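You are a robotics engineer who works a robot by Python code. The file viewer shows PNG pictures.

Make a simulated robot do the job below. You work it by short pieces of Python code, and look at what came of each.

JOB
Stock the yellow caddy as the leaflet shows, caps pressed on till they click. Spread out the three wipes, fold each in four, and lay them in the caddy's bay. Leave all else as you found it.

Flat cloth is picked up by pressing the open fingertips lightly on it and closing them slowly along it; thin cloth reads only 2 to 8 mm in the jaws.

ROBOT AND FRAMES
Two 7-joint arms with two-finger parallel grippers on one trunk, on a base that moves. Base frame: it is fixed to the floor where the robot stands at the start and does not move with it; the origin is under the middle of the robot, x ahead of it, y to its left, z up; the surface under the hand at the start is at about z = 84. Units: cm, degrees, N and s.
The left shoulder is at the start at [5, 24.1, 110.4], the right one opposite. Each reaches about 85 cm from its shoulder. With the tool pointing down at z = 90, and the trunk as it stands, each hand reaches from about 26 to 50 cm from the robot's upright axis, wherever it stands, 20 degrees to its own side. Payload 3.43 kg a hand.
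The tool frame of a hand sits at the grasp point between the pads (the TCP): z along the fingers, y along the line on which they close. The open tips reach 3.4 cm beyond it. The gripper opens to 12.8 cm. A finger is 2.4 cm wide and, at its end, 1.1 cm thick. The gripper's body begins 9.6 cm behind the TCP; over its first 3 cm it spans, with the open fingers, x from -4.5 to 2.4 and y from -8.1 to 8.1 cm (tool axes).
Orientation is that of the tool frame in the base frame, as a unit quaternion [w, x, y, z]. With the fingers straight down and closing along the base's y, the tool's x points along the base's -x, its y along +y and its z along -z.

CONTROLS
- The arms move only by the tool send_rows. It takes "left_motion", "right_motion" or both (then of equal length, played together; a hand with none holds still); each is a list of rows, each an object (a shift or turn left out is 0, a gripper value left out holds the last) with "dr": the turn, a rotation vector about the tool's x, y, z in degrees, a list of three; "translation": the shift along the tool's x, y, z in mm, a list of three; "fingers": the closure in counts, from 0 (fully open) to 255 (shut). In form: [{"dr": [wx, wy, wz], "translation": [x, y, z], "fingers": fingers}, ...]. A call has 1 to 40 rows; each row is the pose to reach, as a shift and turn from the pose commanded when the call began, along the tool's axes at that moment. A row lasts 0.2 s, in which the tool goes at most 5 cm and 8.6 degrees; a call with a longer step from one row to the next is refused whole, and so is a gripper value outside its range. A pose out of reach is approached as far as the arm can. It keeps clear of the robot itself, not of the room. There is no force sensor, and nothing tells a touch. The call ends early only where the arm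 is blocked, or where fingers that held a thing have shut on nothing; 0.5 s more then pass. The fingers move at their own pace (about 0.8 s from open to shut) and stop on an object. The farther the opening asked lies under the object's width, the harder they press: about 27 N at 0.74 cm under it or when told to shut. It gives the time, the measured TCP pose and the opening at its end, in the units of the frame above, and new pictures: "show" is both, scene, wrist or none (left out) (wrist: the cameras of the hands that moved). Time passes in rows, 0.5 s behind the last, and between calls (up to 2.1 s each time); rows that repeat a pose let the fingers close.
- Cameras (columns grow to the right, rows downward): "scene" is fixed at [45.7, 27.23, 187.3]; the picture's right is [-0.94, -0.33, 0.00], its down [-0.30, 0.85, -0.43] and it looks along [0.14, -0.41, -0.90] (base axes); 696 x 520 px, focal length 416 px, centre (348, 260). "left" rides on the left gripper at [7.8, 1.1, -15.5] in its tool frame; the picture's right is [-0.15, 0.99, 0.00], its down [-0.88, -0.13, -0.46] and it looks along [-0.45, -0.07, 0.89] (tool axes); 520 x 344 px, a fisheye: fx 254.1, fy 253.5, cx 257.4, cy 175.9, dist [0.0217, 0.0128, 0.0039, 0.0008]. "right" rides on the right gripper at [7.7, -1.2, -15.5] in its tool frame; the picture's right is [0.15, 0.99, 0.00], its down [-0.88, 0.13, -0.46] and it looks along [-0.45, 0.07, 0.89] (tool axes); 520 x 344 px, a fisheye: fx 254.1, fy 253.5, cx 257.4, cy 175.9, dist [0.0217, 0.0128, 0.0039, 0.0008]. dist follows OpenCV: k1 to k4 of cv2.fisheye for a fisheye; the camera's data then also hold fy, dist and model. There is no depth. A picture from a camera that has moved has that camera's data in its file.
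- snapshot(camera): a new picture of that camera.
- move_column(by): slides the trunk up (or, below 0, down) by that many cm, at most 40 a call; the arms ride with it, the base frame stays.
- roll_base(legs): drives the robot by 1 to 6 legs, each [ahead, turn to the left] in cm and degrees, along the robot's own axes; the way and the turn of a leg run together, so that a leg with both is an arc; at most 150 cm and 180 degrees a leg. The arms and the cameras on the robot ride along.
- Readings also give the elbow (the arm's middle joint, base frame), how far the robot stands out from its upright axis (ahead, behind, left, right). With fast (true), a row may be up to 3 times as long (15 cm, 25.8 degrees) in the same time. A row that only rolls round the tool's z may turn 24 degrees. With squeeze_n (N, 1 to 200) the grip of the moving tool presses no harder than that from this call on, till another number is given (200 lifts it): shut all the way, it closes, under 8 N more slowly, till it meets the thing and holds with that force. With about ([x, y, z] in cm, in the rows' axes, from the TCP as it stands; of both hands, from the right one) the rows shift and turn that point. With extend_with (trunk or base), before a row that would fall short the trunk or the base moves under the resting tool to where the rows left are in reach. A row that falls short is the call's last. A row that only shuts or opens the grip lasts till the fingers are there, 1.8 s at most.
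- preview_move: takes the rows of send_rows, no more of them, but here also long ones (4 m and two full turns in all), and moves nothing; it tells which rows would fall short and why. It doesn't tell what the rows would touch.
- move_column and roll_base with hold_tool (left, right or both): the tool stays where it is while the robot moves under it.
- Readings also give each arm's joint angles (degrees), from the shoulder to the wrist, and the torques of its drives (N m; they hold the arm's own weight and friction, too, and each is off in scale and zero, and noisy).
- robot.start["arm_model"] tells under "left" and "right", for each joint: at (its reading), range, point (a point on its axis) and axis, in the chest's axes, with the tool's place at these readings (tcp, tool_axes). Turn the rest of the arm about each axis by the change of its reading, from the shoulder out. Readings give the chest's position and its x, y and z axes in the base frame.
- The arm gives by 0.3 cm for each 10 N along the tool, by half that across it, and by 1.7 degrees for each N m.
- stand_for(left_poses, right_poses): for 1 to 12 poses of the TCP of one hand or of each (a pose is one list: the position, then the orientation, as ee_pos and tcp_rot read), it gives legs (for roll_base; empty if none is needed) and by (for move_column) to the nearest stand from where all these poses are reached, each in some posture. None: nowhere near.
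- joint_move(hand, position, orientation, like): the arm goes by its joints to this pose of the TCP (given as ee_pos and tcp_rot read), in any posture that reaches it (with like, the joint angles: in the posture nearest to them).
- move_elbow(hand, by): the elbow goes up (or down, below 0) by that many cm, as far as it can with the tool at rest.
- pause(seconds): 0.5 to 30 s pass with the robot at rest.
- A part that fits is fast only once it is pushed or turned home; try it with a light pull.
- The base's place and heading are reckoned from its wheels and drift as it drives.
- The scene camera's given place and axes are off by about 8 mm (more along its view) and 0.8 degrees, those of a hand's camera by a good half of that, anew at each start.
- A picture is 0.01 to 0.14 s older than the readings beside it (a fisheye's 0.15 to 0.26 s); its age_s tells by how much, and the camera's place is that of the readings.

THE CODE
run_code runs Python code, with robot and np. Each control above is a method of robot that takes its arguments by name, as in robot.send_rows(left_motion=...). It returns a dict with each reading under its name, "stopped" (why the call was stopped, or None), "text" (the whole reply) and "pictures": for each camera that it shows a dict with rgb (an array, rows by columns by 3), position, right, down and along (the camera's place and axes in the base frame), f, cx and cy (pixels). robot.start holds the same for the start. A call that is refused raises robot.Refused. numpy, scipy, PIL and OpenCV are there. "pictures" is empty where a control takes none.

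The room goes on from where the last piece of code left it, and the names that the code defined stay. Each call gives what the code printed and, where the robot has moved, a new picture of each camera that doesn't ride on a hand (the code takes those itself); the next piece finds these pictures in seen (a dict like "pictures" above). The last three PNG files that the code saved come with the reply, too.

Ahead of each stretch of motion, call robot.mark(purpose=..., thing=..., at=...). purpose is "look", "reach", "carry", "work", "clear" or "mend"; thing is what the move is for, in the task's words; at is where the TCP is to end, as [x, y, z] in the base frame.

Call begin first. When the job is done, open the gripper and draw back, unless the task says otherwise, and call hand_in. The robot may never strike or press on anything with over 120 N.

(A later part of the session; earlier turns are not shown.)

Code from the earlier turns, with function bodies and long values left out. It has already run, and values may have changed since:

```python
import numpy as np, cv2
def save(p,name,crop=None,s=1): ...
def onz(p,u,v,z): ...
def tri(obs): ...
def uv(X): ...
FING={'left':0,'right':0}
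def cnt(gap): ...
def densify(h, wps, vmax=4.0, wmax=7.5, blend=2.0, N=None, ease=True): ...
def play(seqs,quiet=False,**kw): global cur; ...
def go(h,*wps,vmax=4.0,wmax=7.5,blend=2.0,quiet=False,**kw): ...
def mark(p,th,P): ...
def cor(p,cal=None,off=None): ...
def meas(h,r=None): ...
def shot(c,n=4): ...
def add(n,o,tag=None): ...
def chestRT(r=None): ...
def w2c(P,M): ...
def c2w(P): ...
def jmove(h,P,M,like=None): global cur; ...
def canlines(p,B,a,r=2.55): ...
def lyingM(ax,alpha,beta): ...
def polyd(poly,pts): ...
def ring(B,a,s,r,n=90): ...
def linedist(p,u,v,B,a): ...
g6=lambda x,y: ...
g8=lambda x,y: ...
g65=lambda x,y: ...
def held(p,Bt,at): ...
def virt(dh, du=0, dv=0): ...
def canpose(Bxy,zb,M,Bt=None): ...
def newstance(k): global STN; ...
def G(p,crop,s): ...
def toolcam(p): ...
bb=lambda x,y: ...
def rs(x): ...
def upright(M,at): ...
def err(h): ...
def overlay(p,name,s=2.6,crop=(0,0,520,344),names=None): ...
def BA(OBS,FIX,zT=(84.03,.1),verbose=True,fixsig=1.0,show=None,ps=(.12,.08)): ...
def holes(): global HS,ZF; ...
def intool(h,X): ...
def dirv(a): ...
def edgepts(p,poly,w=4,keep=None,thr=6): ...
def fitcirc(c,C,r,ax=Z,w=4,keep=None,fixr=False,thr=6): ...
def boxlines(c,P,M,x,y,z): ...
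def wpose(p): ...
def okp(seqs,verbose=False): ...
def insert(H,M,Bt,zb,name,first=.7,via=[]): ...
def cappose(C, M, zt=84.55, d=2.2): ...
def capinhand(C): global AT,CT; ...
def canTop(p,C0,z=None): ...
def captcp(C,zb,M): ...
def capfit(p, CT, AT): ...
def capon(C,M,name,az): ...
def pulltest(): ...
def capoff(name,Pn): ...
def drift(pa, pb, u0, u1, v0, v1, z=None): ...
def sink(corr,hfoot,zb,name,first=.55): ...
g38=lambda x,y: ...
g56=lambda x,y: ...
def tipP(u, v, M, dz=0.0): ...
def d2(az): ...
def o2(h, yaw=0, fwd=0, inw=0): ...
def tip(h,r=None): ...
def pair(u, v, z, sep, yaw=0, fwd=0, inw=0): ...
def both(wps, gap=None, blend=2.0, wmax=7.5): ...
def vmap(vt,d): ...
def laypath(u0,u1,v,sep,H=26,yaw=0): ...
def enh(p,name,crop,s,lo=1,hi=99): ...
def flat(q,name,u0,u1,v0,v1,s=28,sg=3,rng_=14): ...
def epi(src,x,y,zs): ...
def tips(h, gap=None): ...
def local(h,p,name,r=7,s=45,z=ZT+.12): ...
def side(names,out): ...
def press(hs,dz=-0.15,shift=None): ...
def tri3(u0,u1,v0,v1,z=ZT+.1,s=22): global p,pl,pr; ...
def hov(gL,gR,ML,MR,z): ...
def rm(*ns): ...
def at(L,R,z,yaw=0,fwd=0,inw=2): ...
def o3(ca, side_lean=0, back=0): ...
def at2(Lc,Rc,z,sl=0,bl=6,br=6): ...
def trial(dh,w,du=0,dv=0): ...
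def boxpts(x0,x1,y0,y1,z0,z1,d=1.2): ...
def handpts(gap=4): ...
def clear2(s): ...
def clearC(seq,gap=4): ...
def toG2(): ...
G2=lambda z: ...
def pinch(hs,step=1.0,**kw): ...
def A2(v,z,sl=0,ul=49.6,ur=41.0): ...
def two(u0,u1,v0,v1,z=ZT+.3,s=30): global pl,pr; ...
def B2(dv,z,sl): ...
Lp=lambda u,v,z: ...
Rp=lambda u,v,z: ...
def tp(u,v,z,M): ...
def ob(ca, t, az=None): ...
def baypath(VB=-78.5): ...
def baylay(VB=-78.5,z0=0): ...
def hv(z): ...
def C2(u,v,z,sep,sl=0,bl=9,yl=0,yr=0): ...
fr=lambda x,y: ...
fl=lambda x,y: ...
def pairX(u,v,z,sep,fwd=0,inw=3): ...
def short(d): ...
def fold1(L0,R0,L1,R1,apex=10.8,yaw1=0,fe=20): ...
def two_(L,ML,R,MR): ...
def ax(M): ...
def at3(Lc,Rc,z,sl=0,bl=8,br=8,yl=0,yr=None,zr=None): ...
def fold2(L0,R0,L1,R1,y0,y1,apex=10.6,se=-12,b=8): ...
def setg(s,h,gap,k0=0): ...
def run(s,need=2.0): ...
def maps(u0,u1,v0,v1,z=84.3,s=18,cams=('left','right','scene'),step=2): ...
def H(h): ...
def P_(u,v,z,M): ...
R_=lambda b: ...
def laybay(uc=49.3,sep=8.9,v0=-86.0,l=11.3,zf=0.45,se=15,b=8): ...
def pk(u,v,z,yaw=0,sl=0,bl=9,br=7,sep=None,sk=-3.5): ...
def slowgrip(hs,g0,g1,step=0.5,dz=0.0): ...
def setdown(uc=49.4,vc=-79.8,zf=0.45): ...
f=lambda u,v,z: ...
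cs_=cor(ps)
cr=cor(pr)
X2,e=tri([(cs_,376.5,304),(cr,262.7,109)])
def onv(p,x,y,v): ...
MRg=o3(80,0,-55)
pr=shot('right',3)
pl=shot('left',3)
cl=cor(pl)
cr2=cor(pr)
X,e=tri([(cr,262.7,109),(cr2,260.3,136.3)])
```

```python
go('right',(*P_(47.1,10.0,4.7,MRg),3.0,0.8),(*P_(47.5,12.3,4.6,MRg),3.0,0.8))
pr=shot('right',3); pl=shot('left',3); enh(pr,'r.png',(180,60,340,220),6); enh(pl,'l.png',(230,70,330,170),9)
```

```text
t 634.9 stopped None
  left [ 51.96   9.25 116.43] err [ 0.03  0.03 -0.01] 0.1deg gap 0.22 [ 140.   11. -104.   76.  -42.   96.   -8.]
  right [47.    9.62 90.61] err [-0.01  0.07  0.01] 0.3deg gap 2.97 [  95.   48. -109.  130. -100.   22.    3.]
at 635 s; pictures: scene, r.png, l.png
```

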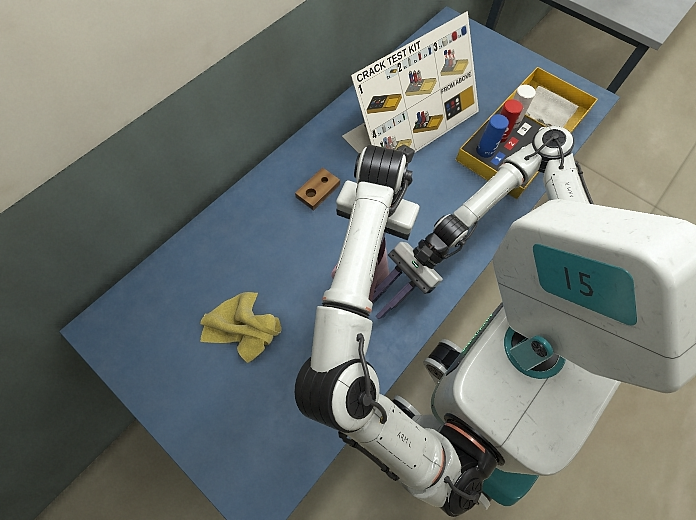

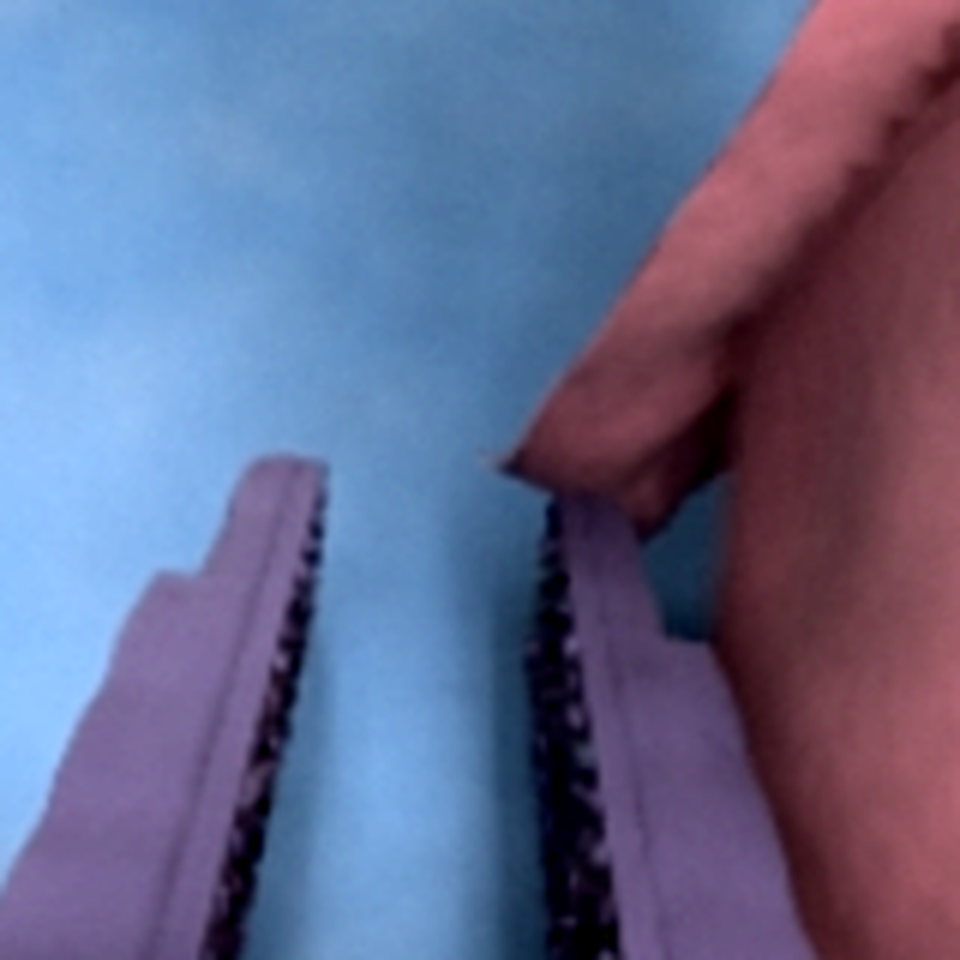

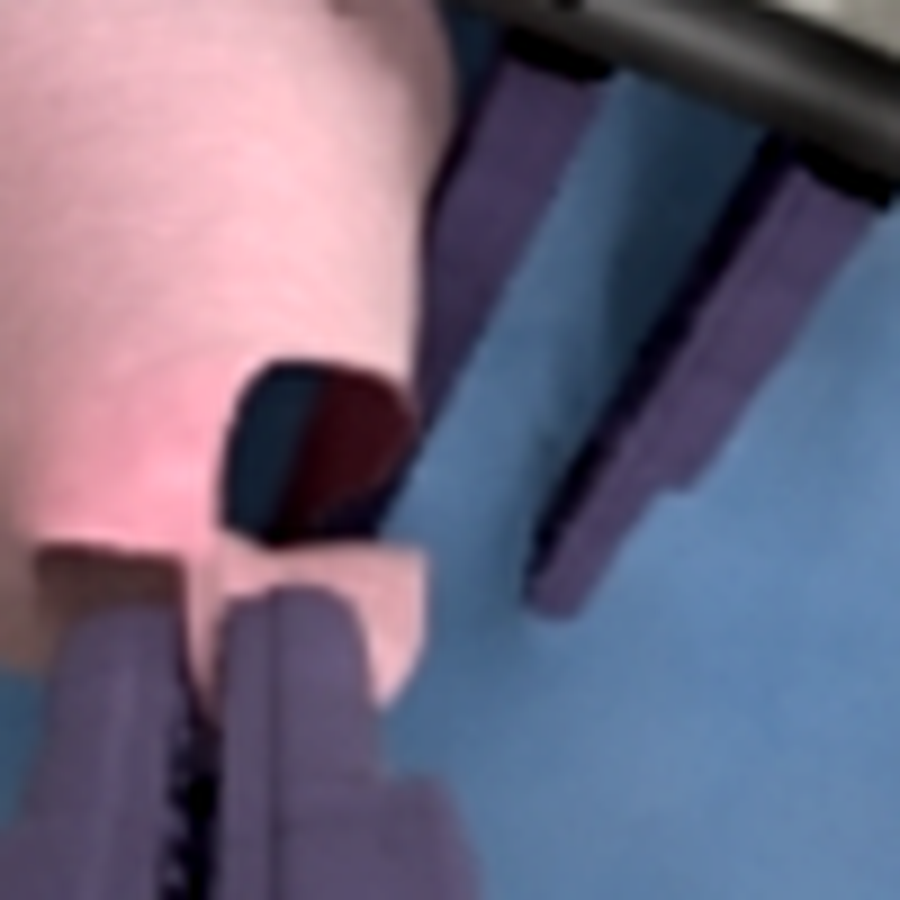

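```python
ps=shot('scene',6); cs_=cor(ps); pr=shot('right',4); cr3=cor(pr)
enh(ps,'s.png',(345,250,415,330),12); save(pr,'r.png',s=2)
for px in [(264.2,137.2),(287,150),(290,100),(315,60)]:
    print(px,[np.round(onv(cr3,*px,v),1) for v in (11,12,13,14,15)])
```

```text
(264.2, 137.2) [array([47.8, 11. , 92.7]), array([48.1, 12. , 91.2]), array([48.4, 13. , 89.8]), array([48.7, 14. , 88.4]), array([49., 15., 87.])]
(287, 150) [array([49.7, 11. , 91. ]), array([50.2, 12. , 89.5]), array([50.7, 13. , 87.9]), array([51.2, 14. , 86.3]), array([51.7, 15. , 84.7])]
(290, 100) [array([48.7, 11. , 96.3]), array([49.1, 12. , 95.3]), array([49.5, 13. , 94.2]), array([49.9, 14. , 93.2]), array([50.3, 15. , 92.2])]
(315, 60) [array([49.3, 11. , 99.2]), array([49.8, 12. , 98.5]), array([50.3, 13. , 97.8]), array([50.7, 14. , 97. ]), array([51.2, 15. , 96.3])]
at 635 s; pictures: s.png, r.png
```

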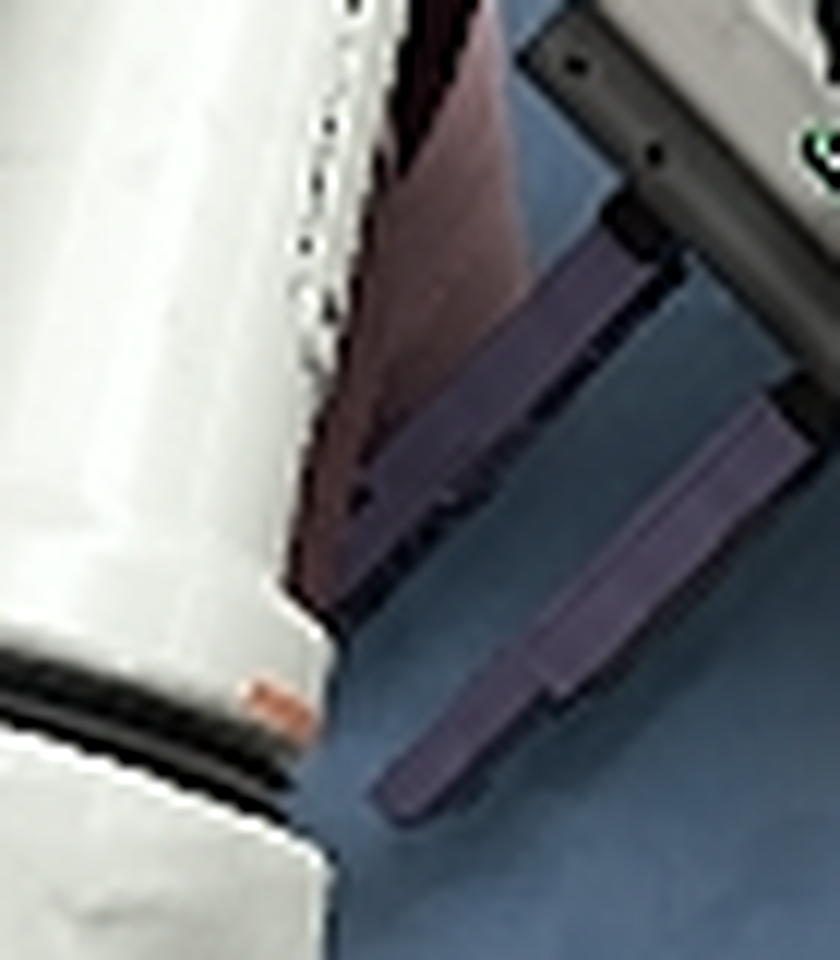

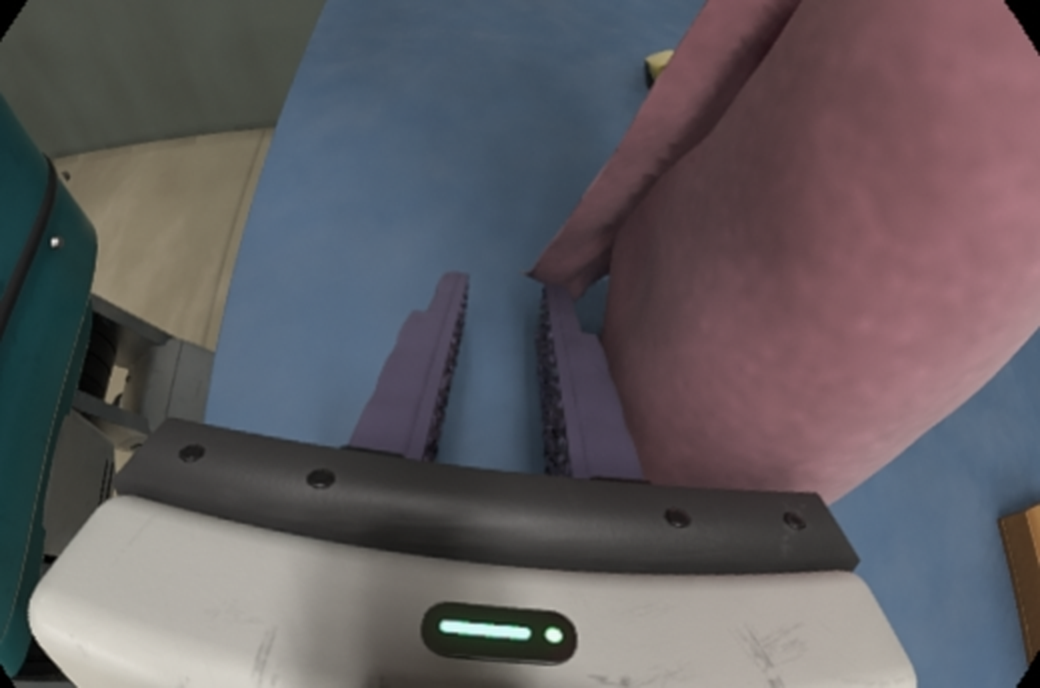

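```python
def about(fp,az,tilt,gap,z):
    c=np.array(fp)-gap/2*d2(az-90); return (*P_(c[0],c[1],z,o3(az,0,tilt)),gap,2.0)
for az,tl in [(30,-35),(35,-35),(40,-35),(30,-28),(20,-25)]:
    w=[about((48.9,12.2),(80+az)/2,(tl-55)/2,3.5,4.9),about((48.8,12.3),az,tl,4.0,5.0)]
    e=about(np.array((48.8,12.3))+3*d2(az),az,tl,4.0,4.0)
    sr=densify('right',w+[e]); s={'right':sr,'left':[(*H('left'),255)]*len(sr)}
    print(az,tl,len(sr),okp({'right':sr}),clear2(s).min())
```

```text
30 -35 11 True 1.4
35 -35 10 True 1.3
40 -35 10 True 1.2
30 -28 11 True 1.1
20 -25 13 True 1.0
at 635 s; pictures: scene
```

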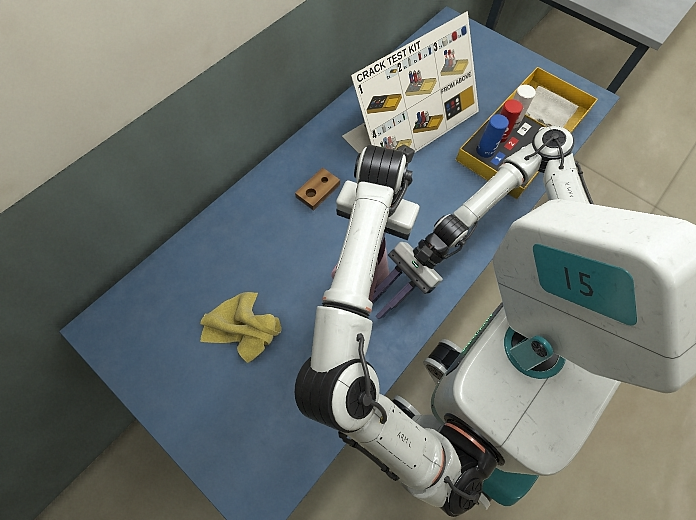

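```python
for az,tl in [(30,-45),(35,-45),(40,-48),(45,-50),(35,-50),(40,-55)]:
    w=[about((48.9,12.2),(80+az)/2,(tl-55)/2,3.5,4.9),about((48.8,12.3),az,tl,4.0,5.0)]
    e=about(np.array((48.8,12.3))+3*d2(az),az,tl,4.0,4.0)
    sr=densify('right',w+[e]); s={'right':sr,'left':[(*H('left'),255)]*len(sr)}
    print(az,tl,len(sr),okp({'right':sr}),clear2(s).min())
```

```text
30 -45 11 True 4.3
35 -45 10 True 4.1
40 -48 9 True 4.9
45 -50 9 True 5.4
35 -50 10 True 5.8
   9 right hand would fall short: row 5, 6 (row 5: joint 4 at its end (1 is at the shoulder); short by 0.4 cm and 5.0 degrees; another posture of the arm reaches the last pose
40 -55 9 False 6.9
at 635 s; pictures: scene
```

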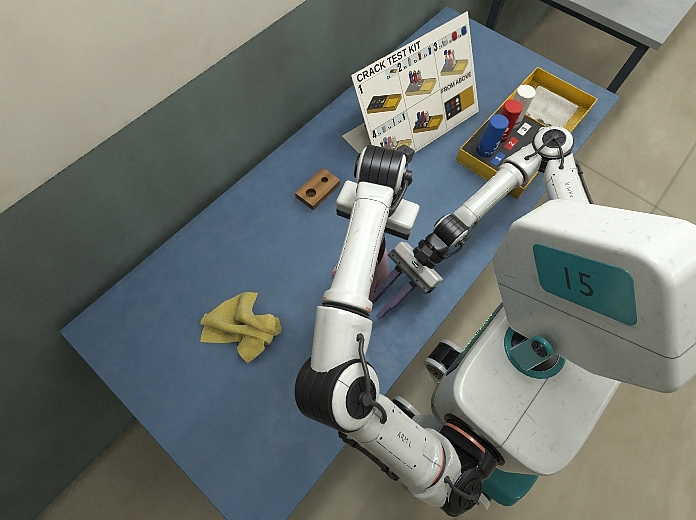

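```python
az,tl=32,-47
w=[about((48.9,12.2),56,-50,3.5,4.9),about((48.8,12.3),az,tl,4.0,5.0)]
sr=densify('right',w)
if run({'right':sr}):
    pr=shot('right',3); cr4=cor(pr); save(pr,'r.png',s=2); pl=shot('left',3); enh(pl,'l.png',(230,70,330,170),9)
```

```text
t 637.4 stopped None
  left [ 51.95   9.22 116.42] err [ 0.02 -0.01 -0.02] 0.1deg gap 0.22 [ 139.   12. -104.   76.  -42.   96.   -8.]
  right [45.63 12.61 91.4 ] err [-0.01 -0.07  0.03] 0.4deg gap 3.86 [  80.   16.  -91.  140. -146.   94.   87.]
at 638 s; pictures: scene, r.png, l.png
```

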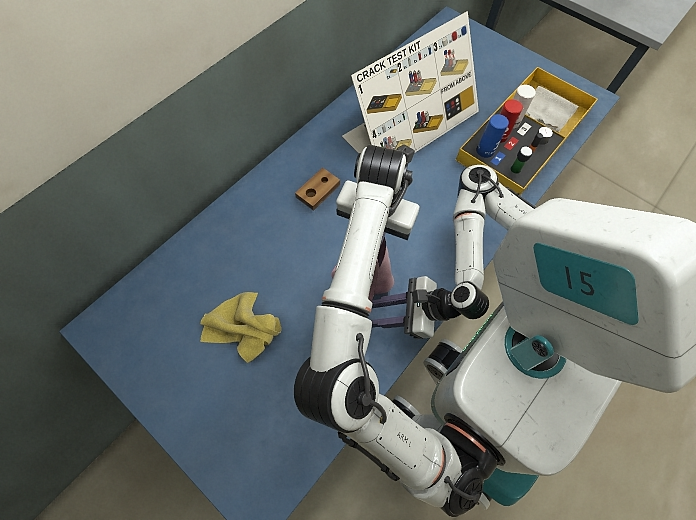

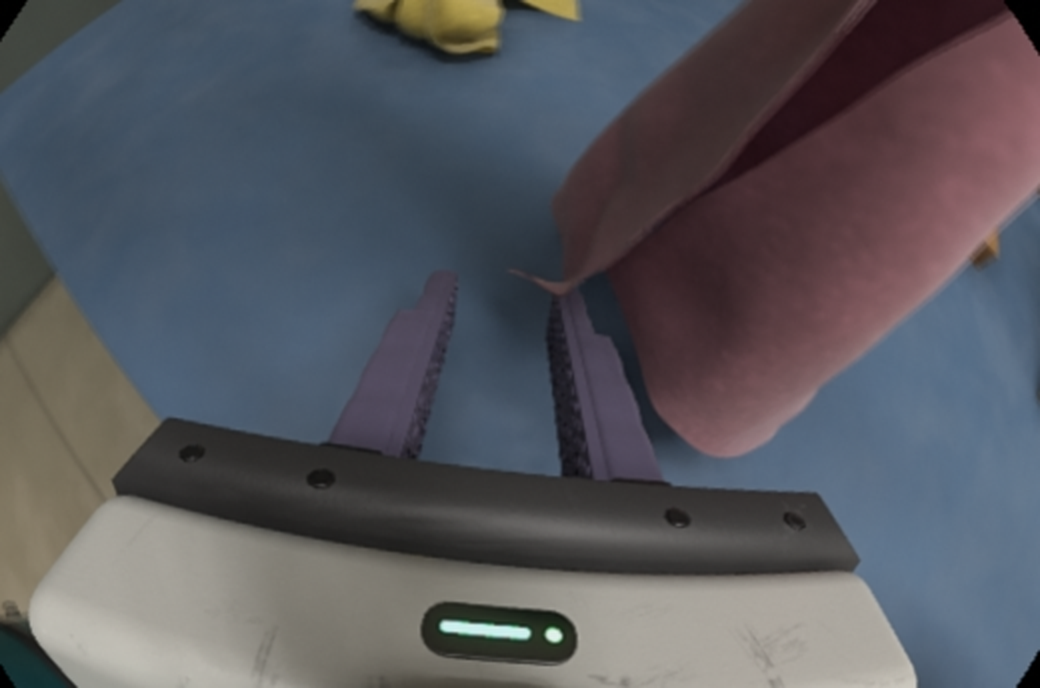

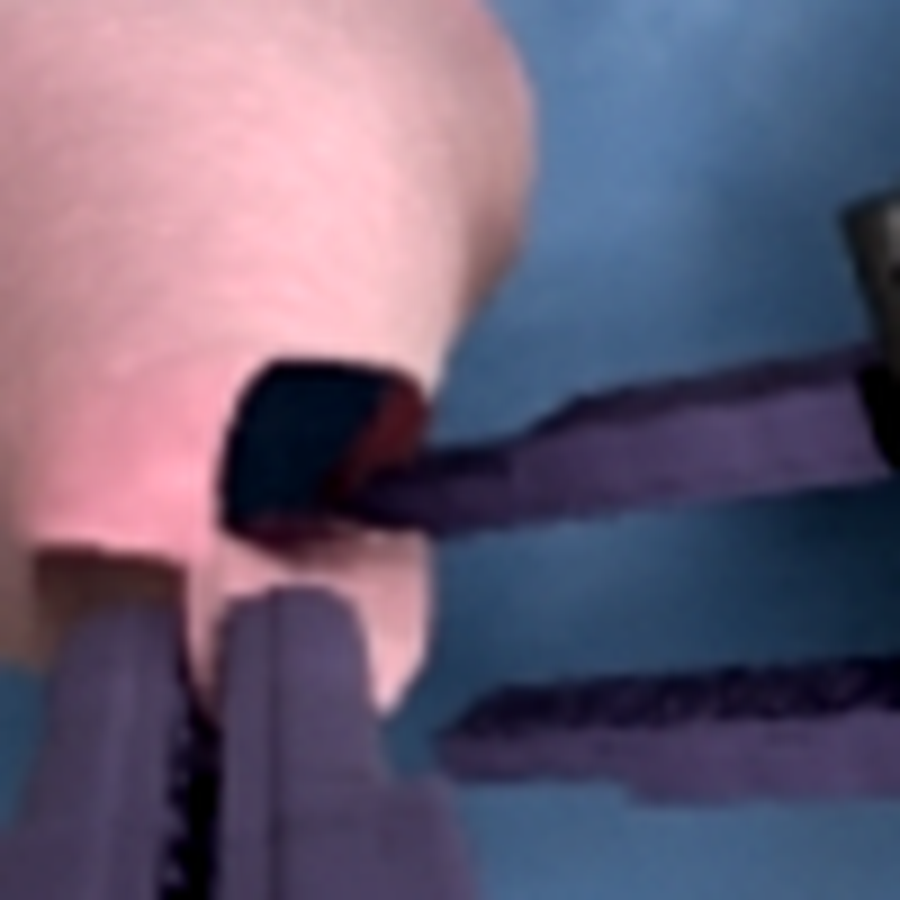

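```python
pr=shot('right',6); cr4=cor(pr); enh(pr,'r.png',(205,70,345,190),8)
X,e=tri([(cr3,264.2,137.2),(cr4,254.5,135.3)]); print(np.round(uv(X),2),e)
P,M=meas('right'); print(np.round((X-P)@M,2))
```

```text
[49.25 14.86 87.74] [0.47, 0.47]
[0.21 0.01 5.62]
at 638 s; pictures: r.png
```

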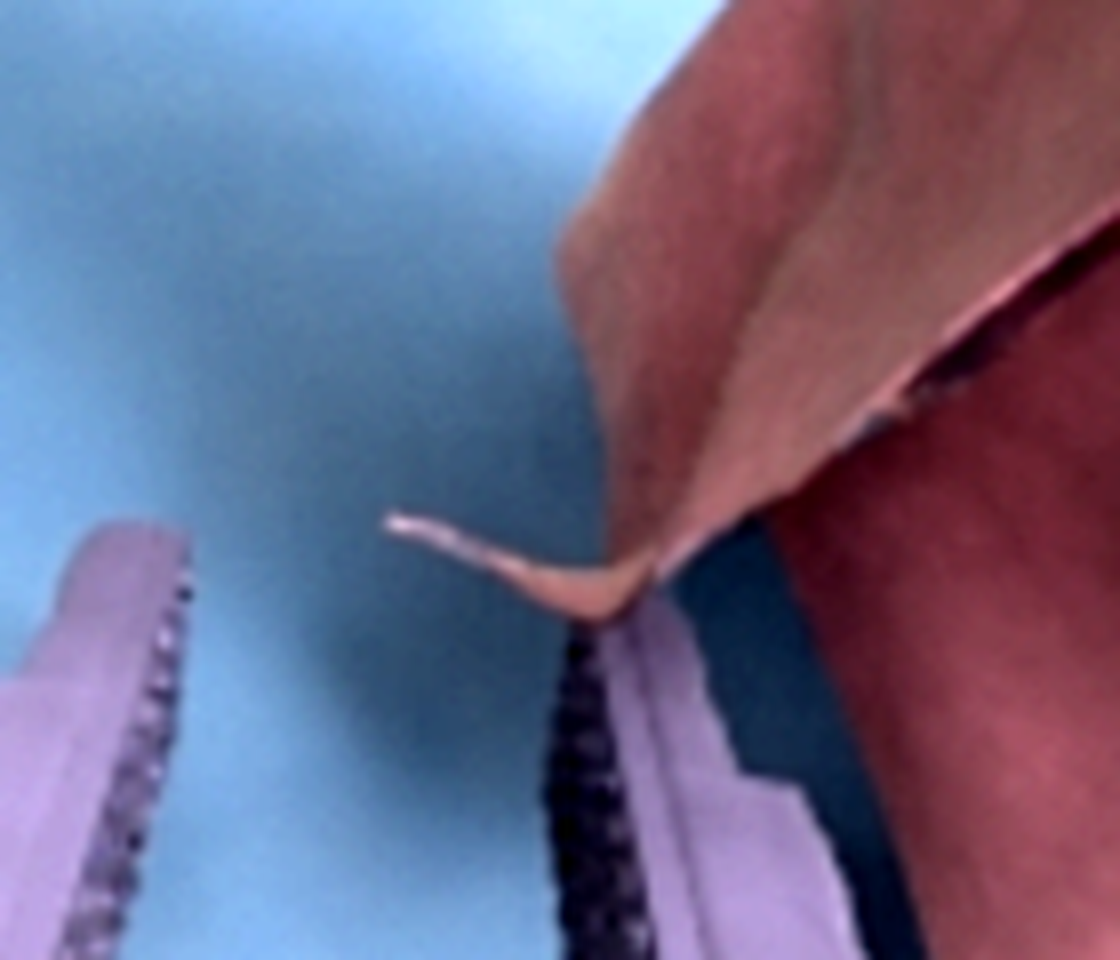

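```python
MRg=o3(32,0,-47)
t0=tip('right'); c=t0[:2]-3.2*d2(32)+1.8*d2(-58)
mark('mend','pink wipe',P_(c[0],c[1],5.5,MRg)[0])
w=[(*P_(*(t0[:2]-2.0*d2(32)+0.3*d2(-58)),5.2,MRg),4.0,1.0),(*P_(c[0],c[1],5.6,MRg),4.0,1.0)]
sr=densify('right',w)
if run({'right':sr}):
    robot.pause(seconds=0.5)
    pr=shot('right',3); cr5=cor(pr); enh(pr,'r.png',(185,30,365,190),6); pl=shot('left',3); cl=cor(pl); enh(pl,'l.png',(230,70,330,170),9)
```

```text
6 right hand would fall short: row 4, 5, 6 (row 4: joint 4 at its end (1 is at the shoulder); short by 1.1 cm and 0.0 degrees; the last pose is in reach with the trunk move
NOT RUN False 9
at 638 s; pictures: scene
```

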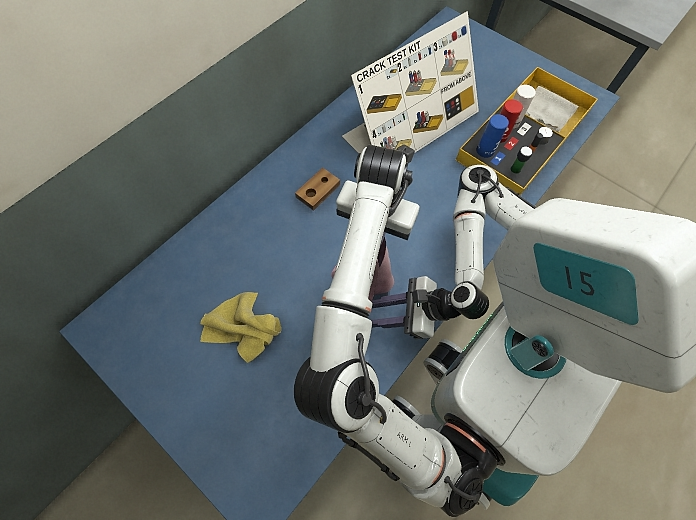

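```python
ML=o3(-72,0,-4)
mark('mend','pink wipe',P_(55.7,13.2,29,ML)[0])
go('left',(*P_(54.5,10.8,29,ML),None,1.0),(*P_(55.7,13.2,29,ML),None,1.0))
robot.pause(seconds=0.6)
pr=shot('right',3); cr5=cor(pr); enh(pr,'r.png',(185,30,365,190),6); pl=shot('left',3); cl=cor(pl); enh(pl,'l.png',(230,70,330,170),9)
```

```text
t 639.5 stopped None
  left [ 55.65  13.45 116.39] err [ 0.03  0.02 -0.05] 0.1deg gap 0.22 [ 137.   16. -106.   73.  -46.   98.  -15.]
  right [45.62 12.62 91.39] err [-0.01 -0.06  0.02] 0.3deg gap 3.86 [  80.   16.  -91.  140. -146.   94.   87.]
at 641 s; pictures: scene, r.png, l.png
```

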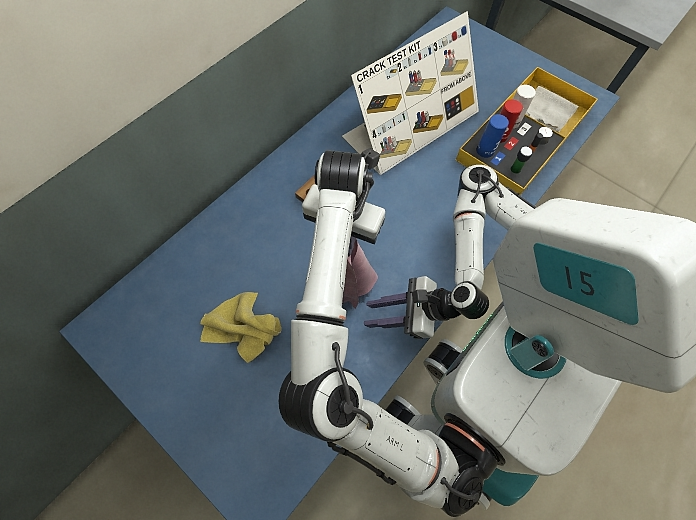

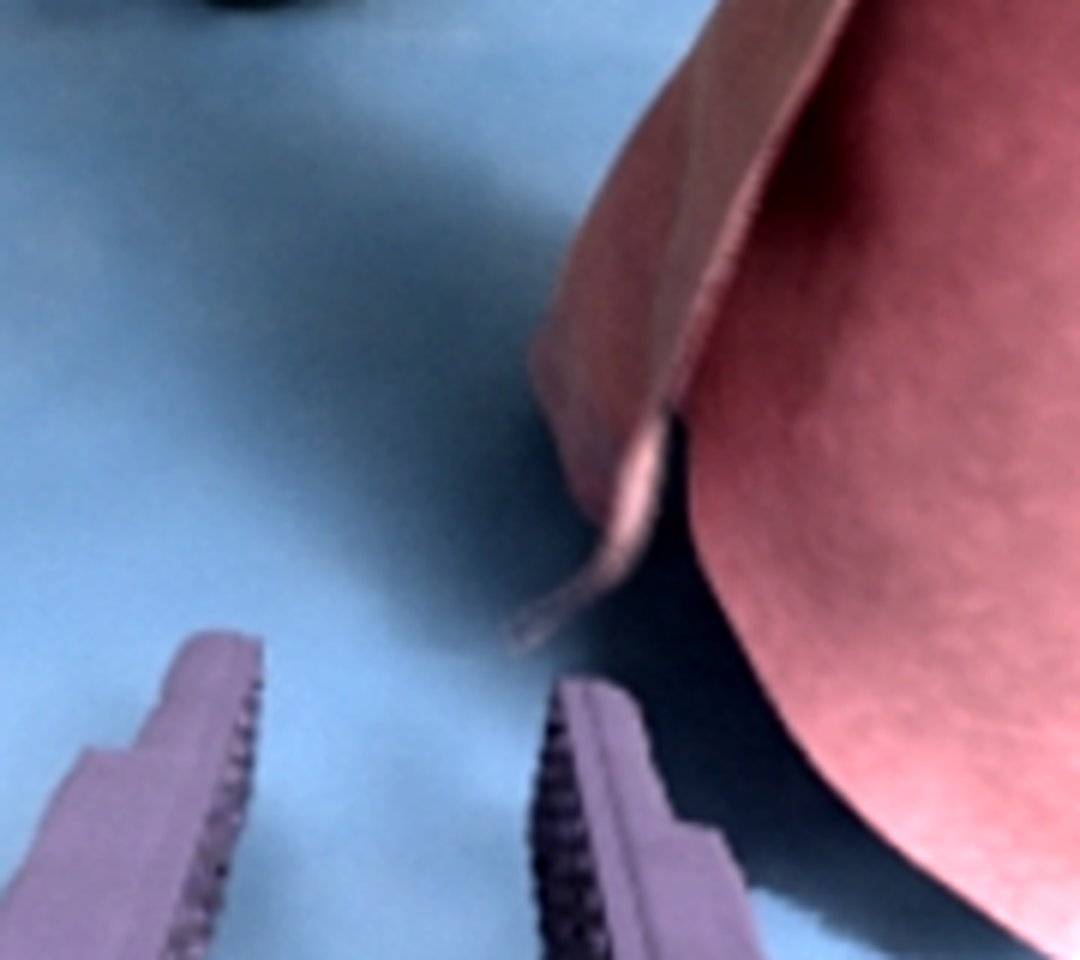

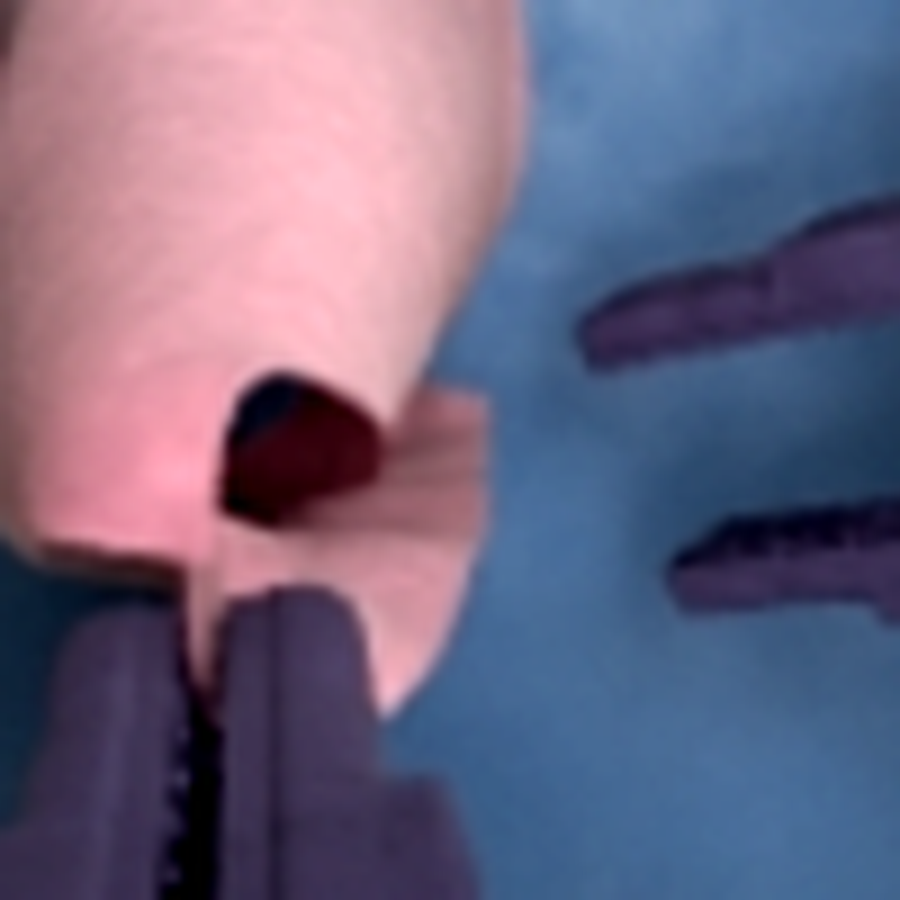

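```python
pr=shot('right',4); cr5=cor(pr); pl=shot('left',4); cl=cor(pl); ps=shot('scene',4); cs_=cor(ps)
enh(pr,'r.png',(245,70,325,160),11); enh(ps,'s.png',(325,260,395,335),12)
P,M=meas('right')
for px in [(270,138.3),(285,126),(291.7,118),(295,100),(303,78)]:
    X,e=tri([(cl,283.9,113.9),(cr5,*px)]); print(px,np.round(uv(X),2),e,np.round((X-P)@M,2))
def onu(p,x,y,u):
    a=uv(onz(p,x,y,84.)); o=uv(p['position']); t=(u-o[0])/(a[0]-o[0]); return o+(a-o)*t
for px in [(270,138.3),(285,126),(291.7,118),(295,100),(303,78),(300,115),(305,133),(284,115),(273,91)]:
    print(px,[np.round(onu(cr5,*px,u),1) for u in (51,52,54,56)])
```

```text
(270, 138.3) [50.93 13.96 86.74] [0.1, 0.1] [0.13 1.68 6.98]
(285, 126) [51.28 13.33 89.6 ] [0.1, 0.1] [2.21 2.4  5.01]
(291.7, 118) [51.45 13.11 90.97] [0.12, 0.12] [3.23 2.67 4.1 ]
(295, 100) [51.64 13.13 92.92] [0.21, 0.21] [4.79 2.74 2.9 ]
(303, 78) [51.88 13.01 95.22] [0.43, 0.43] [6.56 2.96 1.44]
(270, 138.3) [array([51. , 14.1, 86.6]), array([52. , 14.5, 84.7]), array([54. , 15.3, 80.8]), array([56. , 16.1, 77. ])]
(285, 126) [array([51. , 13.1, 90.1]), array([52. , 13.4, 88.4]), array([54. , 14.1, 85.2]), array([56. , 14.7, 82. ])]
(291.7, 118) [array([51. , 12.9, 91.6]), array([52. , 13.1, 90.1]), array([54. , 13.7, 87.2]), array([56. , 14.3, 84.2])]
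(295, 100) [array([51. , 13.1, 93.8]), array([52. , 13.4, 92.5]), array([54. , 14.1, 89.9]), array([56. , 14.7, 87.3])]
(303, 78) [array([51. , 13.2, 96.2]), array([52. , 13.5, 95.1]), array([54. , 14.1, 93. ]), array([56. , 14.7, 90.8])]
(300, 115) [array([51. , 12.4, 92.6]), array([52. , 12.6, 91.2]), array([54. , 13.1, 88.4]), array([56. , 13.5, 85.6])]
(305, 133) [array([51. , 11.4, 91. ]), array([52. , 11.5, 89.4]), array([54. , 11.8, 86.4]), array([56. , 12.1, 83.3])]
(284, 115) [array([51. , 13.5, 91.3]), array([52. , 13.9, 89.8]), array([54. , 14.6, 86.8]), array([56. , 15.3, 83.8])]
(273, 91) [array([51. , 15. , 93.2]), array([52. , 15.5, 91.8]), array([54. , 16.4, 89.2]), array([56. , 17.4, 86.5])]
at 642 s; pictures: r.png, s.png
```

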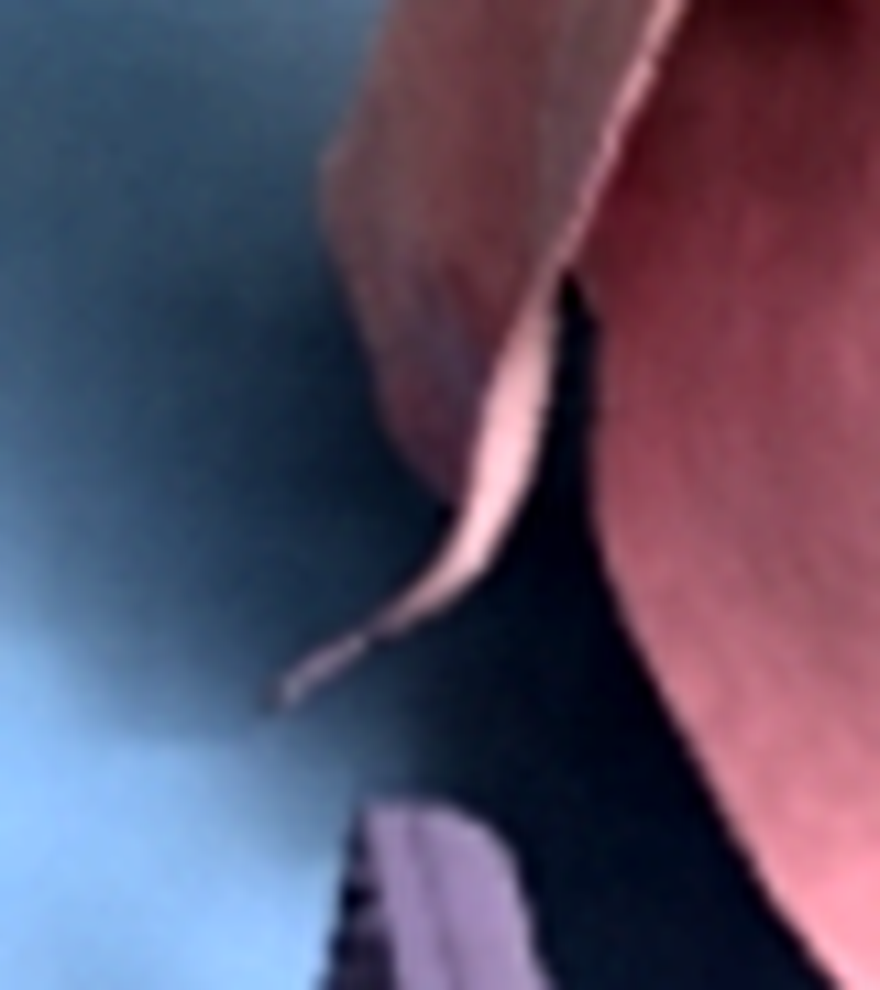

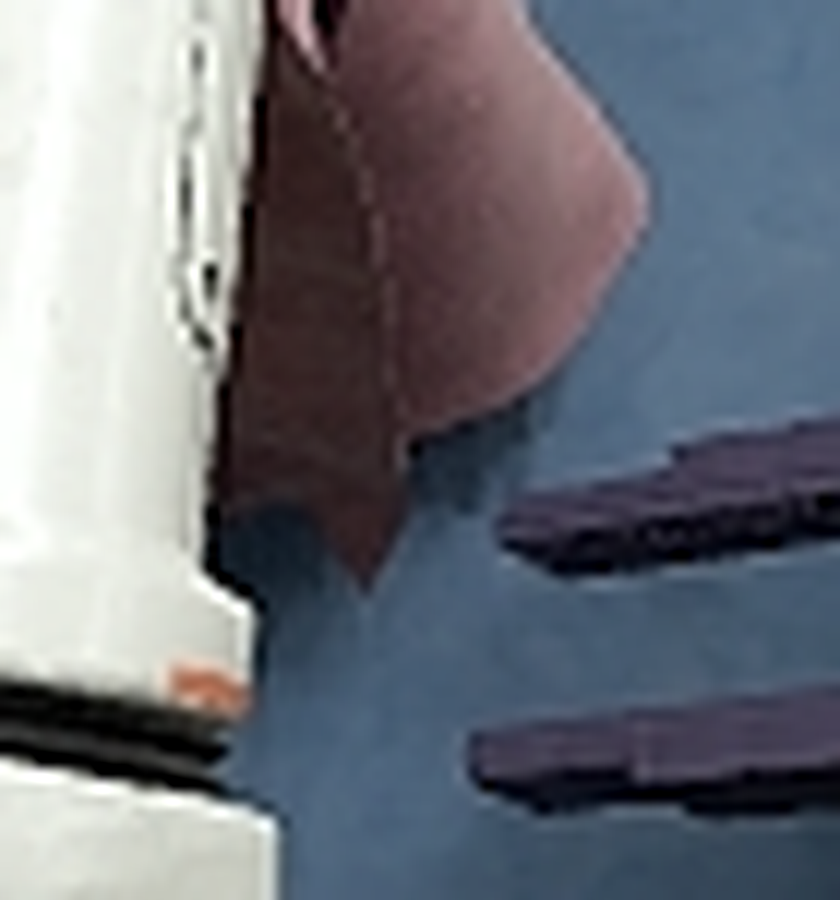

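```python
w=[about((49.7,12.1),18,-47,3.3,4.3),about((51.4,12.55),16,-47,3.3,3.3),about((53.3,13.1),16,-47,3.3,2.7)]
w=[(a,b,c,sp) for (a,b,c,_),sp in zip(w,(1.2,0.8,0.7))]
mark('reach','pink wipe',w[-1][0])
sr=densify('right',w); print(len(sr),clear2({'right':sr,'left':[(*H('left'),255)]*len(sr)}).min())
if run({'right':sr}):
    pr=shot('right',3); enh(pr,'r.png',(185,50,365,210),6); ps=shot('scene',3); enh(ps,'s.png',(325,260,395,335),12)
```

```text
10 8.3
t 644.3 stopped None
  left [ 55.66  13.44 116.39] err [ 0.03  0.01 -0.05] 0.1deg gap 0.22 [ 137.   15. -106.   73.  -46.   98.  -15.]
  right [50.45 14.01 89.04] err [-0.01  0.01 -0.03] 0.2deg gap 3.25 [  88.    6. -100.  126. -143.   95.  104.]
at 644 s; pictures: scene, r.png, s.png
```

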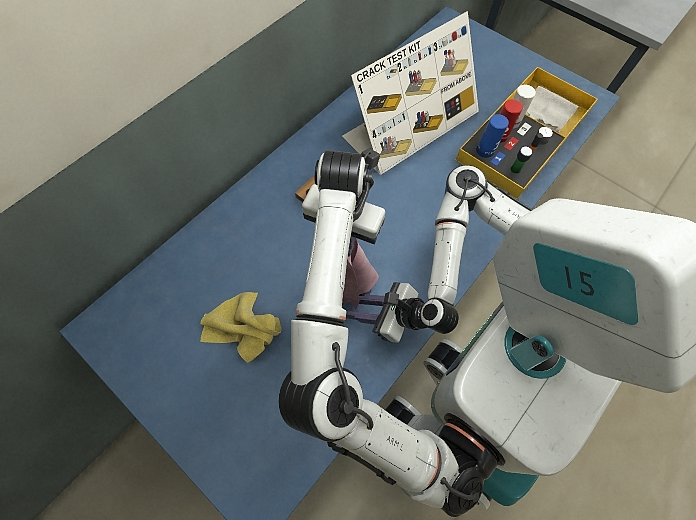

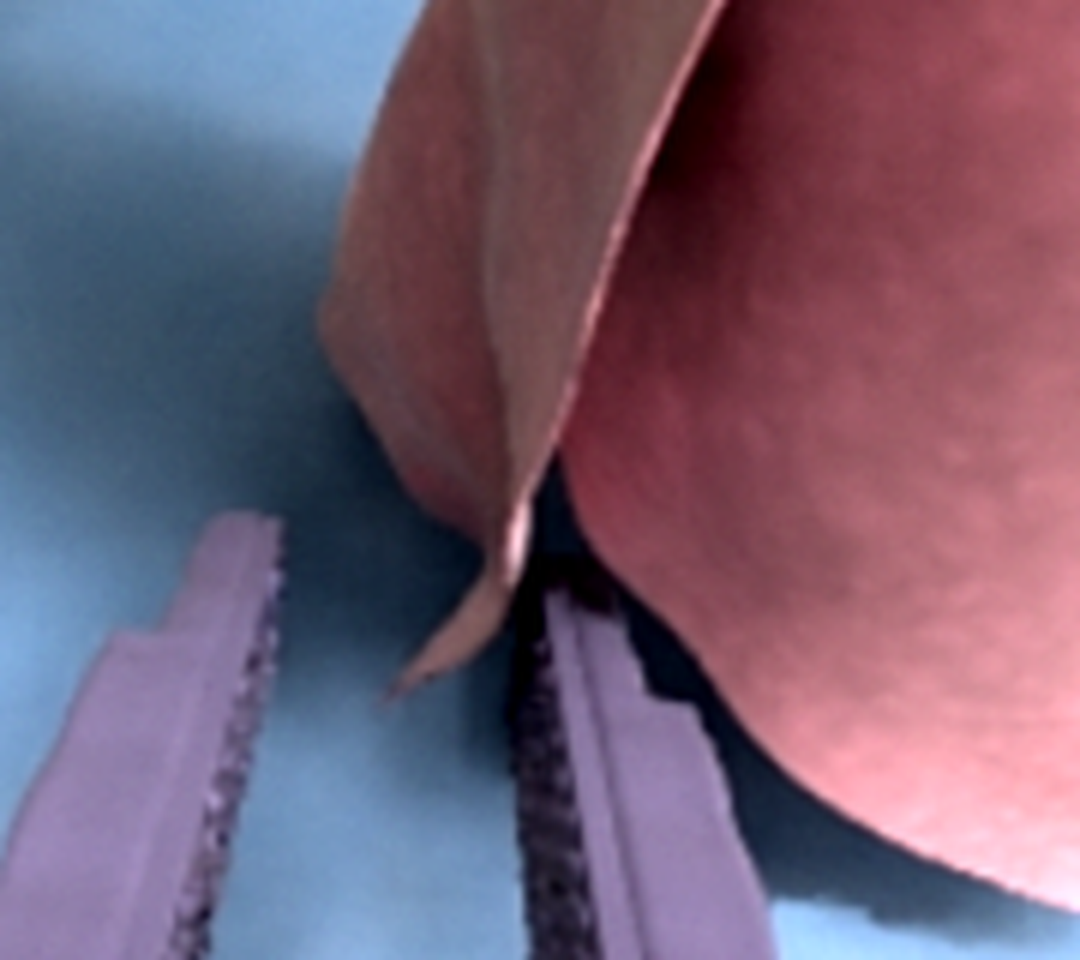

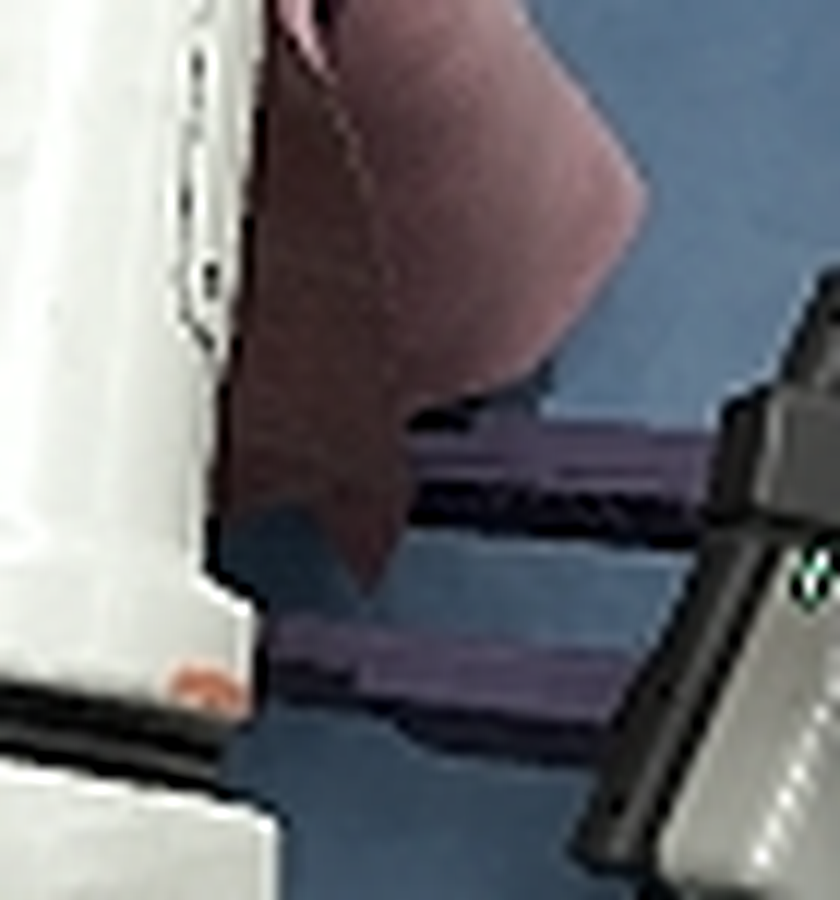

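```python
cr6=cor(pr); X,e=tri([(cr5,270,133.5),(cr6,249.3,166.5)]); P,M=meas('right'); print(np.round(uv(X),2),e,np.round((X-P)@M,2))
X,e=tri([(cs_,325+365/12,260+600/12),(cr6,249.3,166.5)]); print(np.round(uv(X),2),e,np.round((X-P)@M,2))
```

```text
[51.7  14.49 86.16] [0.03, 0.03] [-1.2  -0.11  2.94]
[51.35 14.5  86.68] [0.18, 0.18] [-1.05 -0.21  2.34]
at 644 s; pictures: none, as the robot has not moved
```

```python
P,M=H('right'); P2=P+M[:,2]*0.6+M[:,1]*0.3
play({'right':[(P+(P2-P)*.6,M,FING['right']),(P2,M,FING['right']),(P2,M,cnt(1.6)),(P2,M,255)]})
pr=shot('right',3); enh(pr,'r.png',(185,50,365,210),6)
```

```text
t 645.9 stopped None
  left [ 55.65  13.43 116.4 ] err [ 0.02  0.01 -0.04] 0.1deg gap 0.22 [ 137.   15. -106.   73.  -46.   98.  -15.]
  right [50.96 13.84 88.66] err [0.   0.01 0.  ] 0.3deg gap 0.17 [  88.    7. -100.  126. -144.   94.  104.]
at 646 s; pictures: scene, r.png
```

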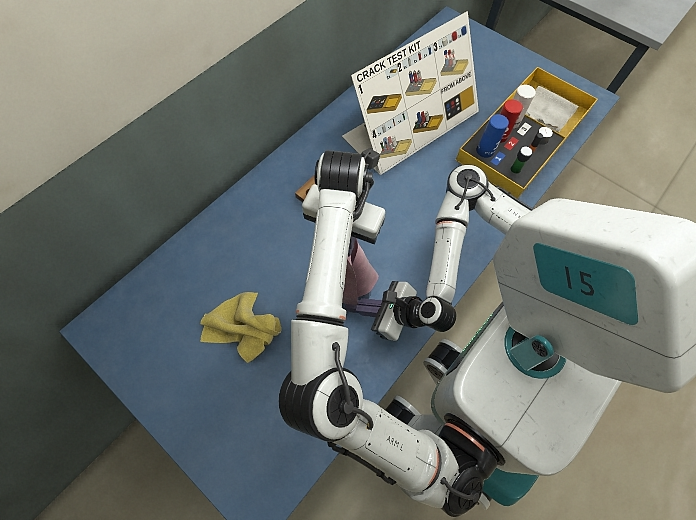

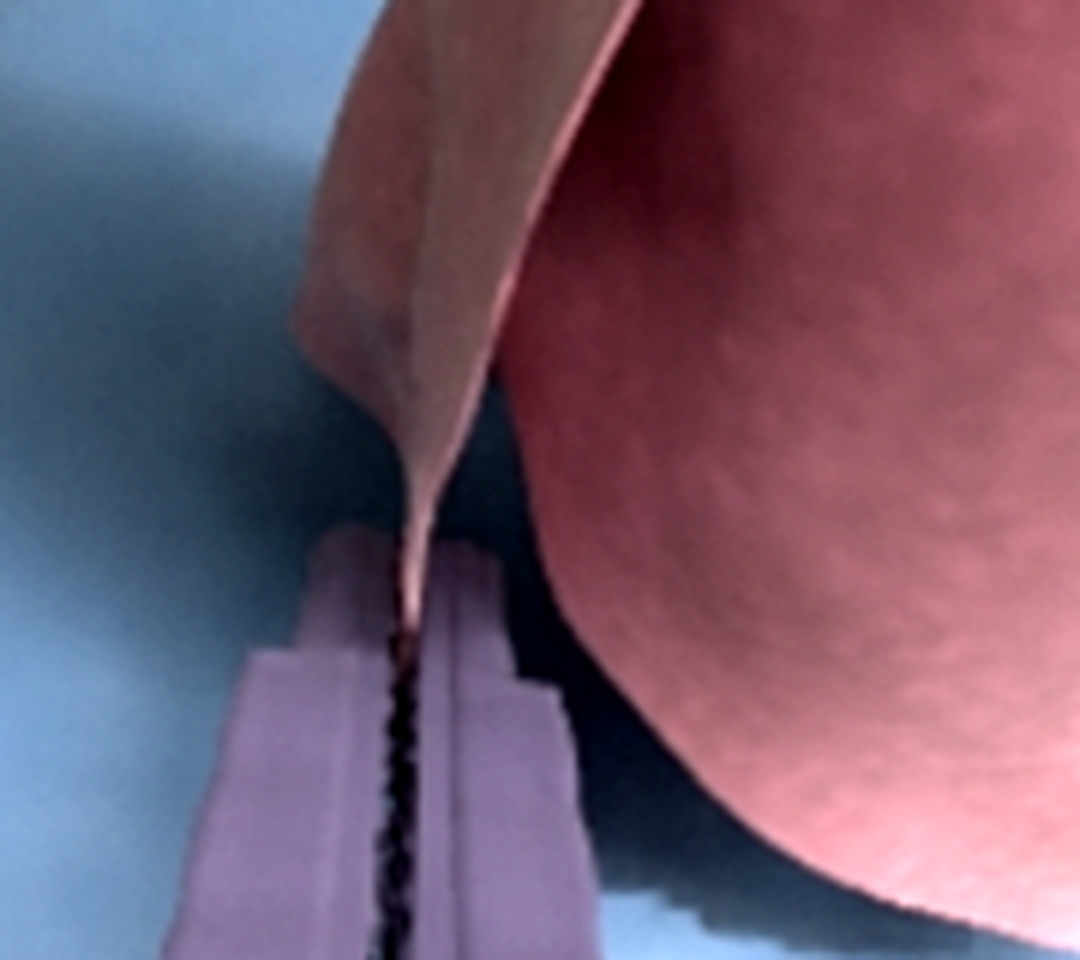

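```python
def edge_len(s,off=(1.2,0,-0.1)):
    return np.round([np.linalg.norm((a[0]+a[1][:,2]*3.4)-(b[0]+b[1]@np.array(off))) for a,b in zip(s['left'],s['right'])],1)
w=[(two_((57,15.5,28.7),o3(-52,0,-5),(51,10.5,6.5),o3(35,0,-40)),2.2),
   (two_((60,18.5,29),o3(-25,0,-9),(53,3.5,14),o3(62,0,-22)),2.6),
   (two_((65,20,29.5),o3(-8,0,-14),(61,-1,23),o2('right',-5,12,-3)),2.8),
   (two_((70,20.5,30),o3(0,0,-20),(70,-3,29),o2('right',0,20,6)),2.5)]
s=both(w); print(len(s['left']),okp(s),clear2(s),edge_len(s)); print(ax(o2('right',0,20,6)))
```

```text
18 True [8.1 7.6 7.6 8.  7.8 7.7 8.1 7.5 6.3 4.8 3.7 2.6 2.5 3.4 4.6 5.7 6.7 7. ] [23.3 22.2 21.3 20.6 20.  19.6 19.6 19.9 19.8 19.6 19.7 20.  20.4 20.8 21.4 22.  22.6 22.8]
[[-0.04, 0.99, 0.1], [0.94, 0.0, 0.34], [0.34, 0.1, -0.93]]
at 646 s; pictures: scene
```

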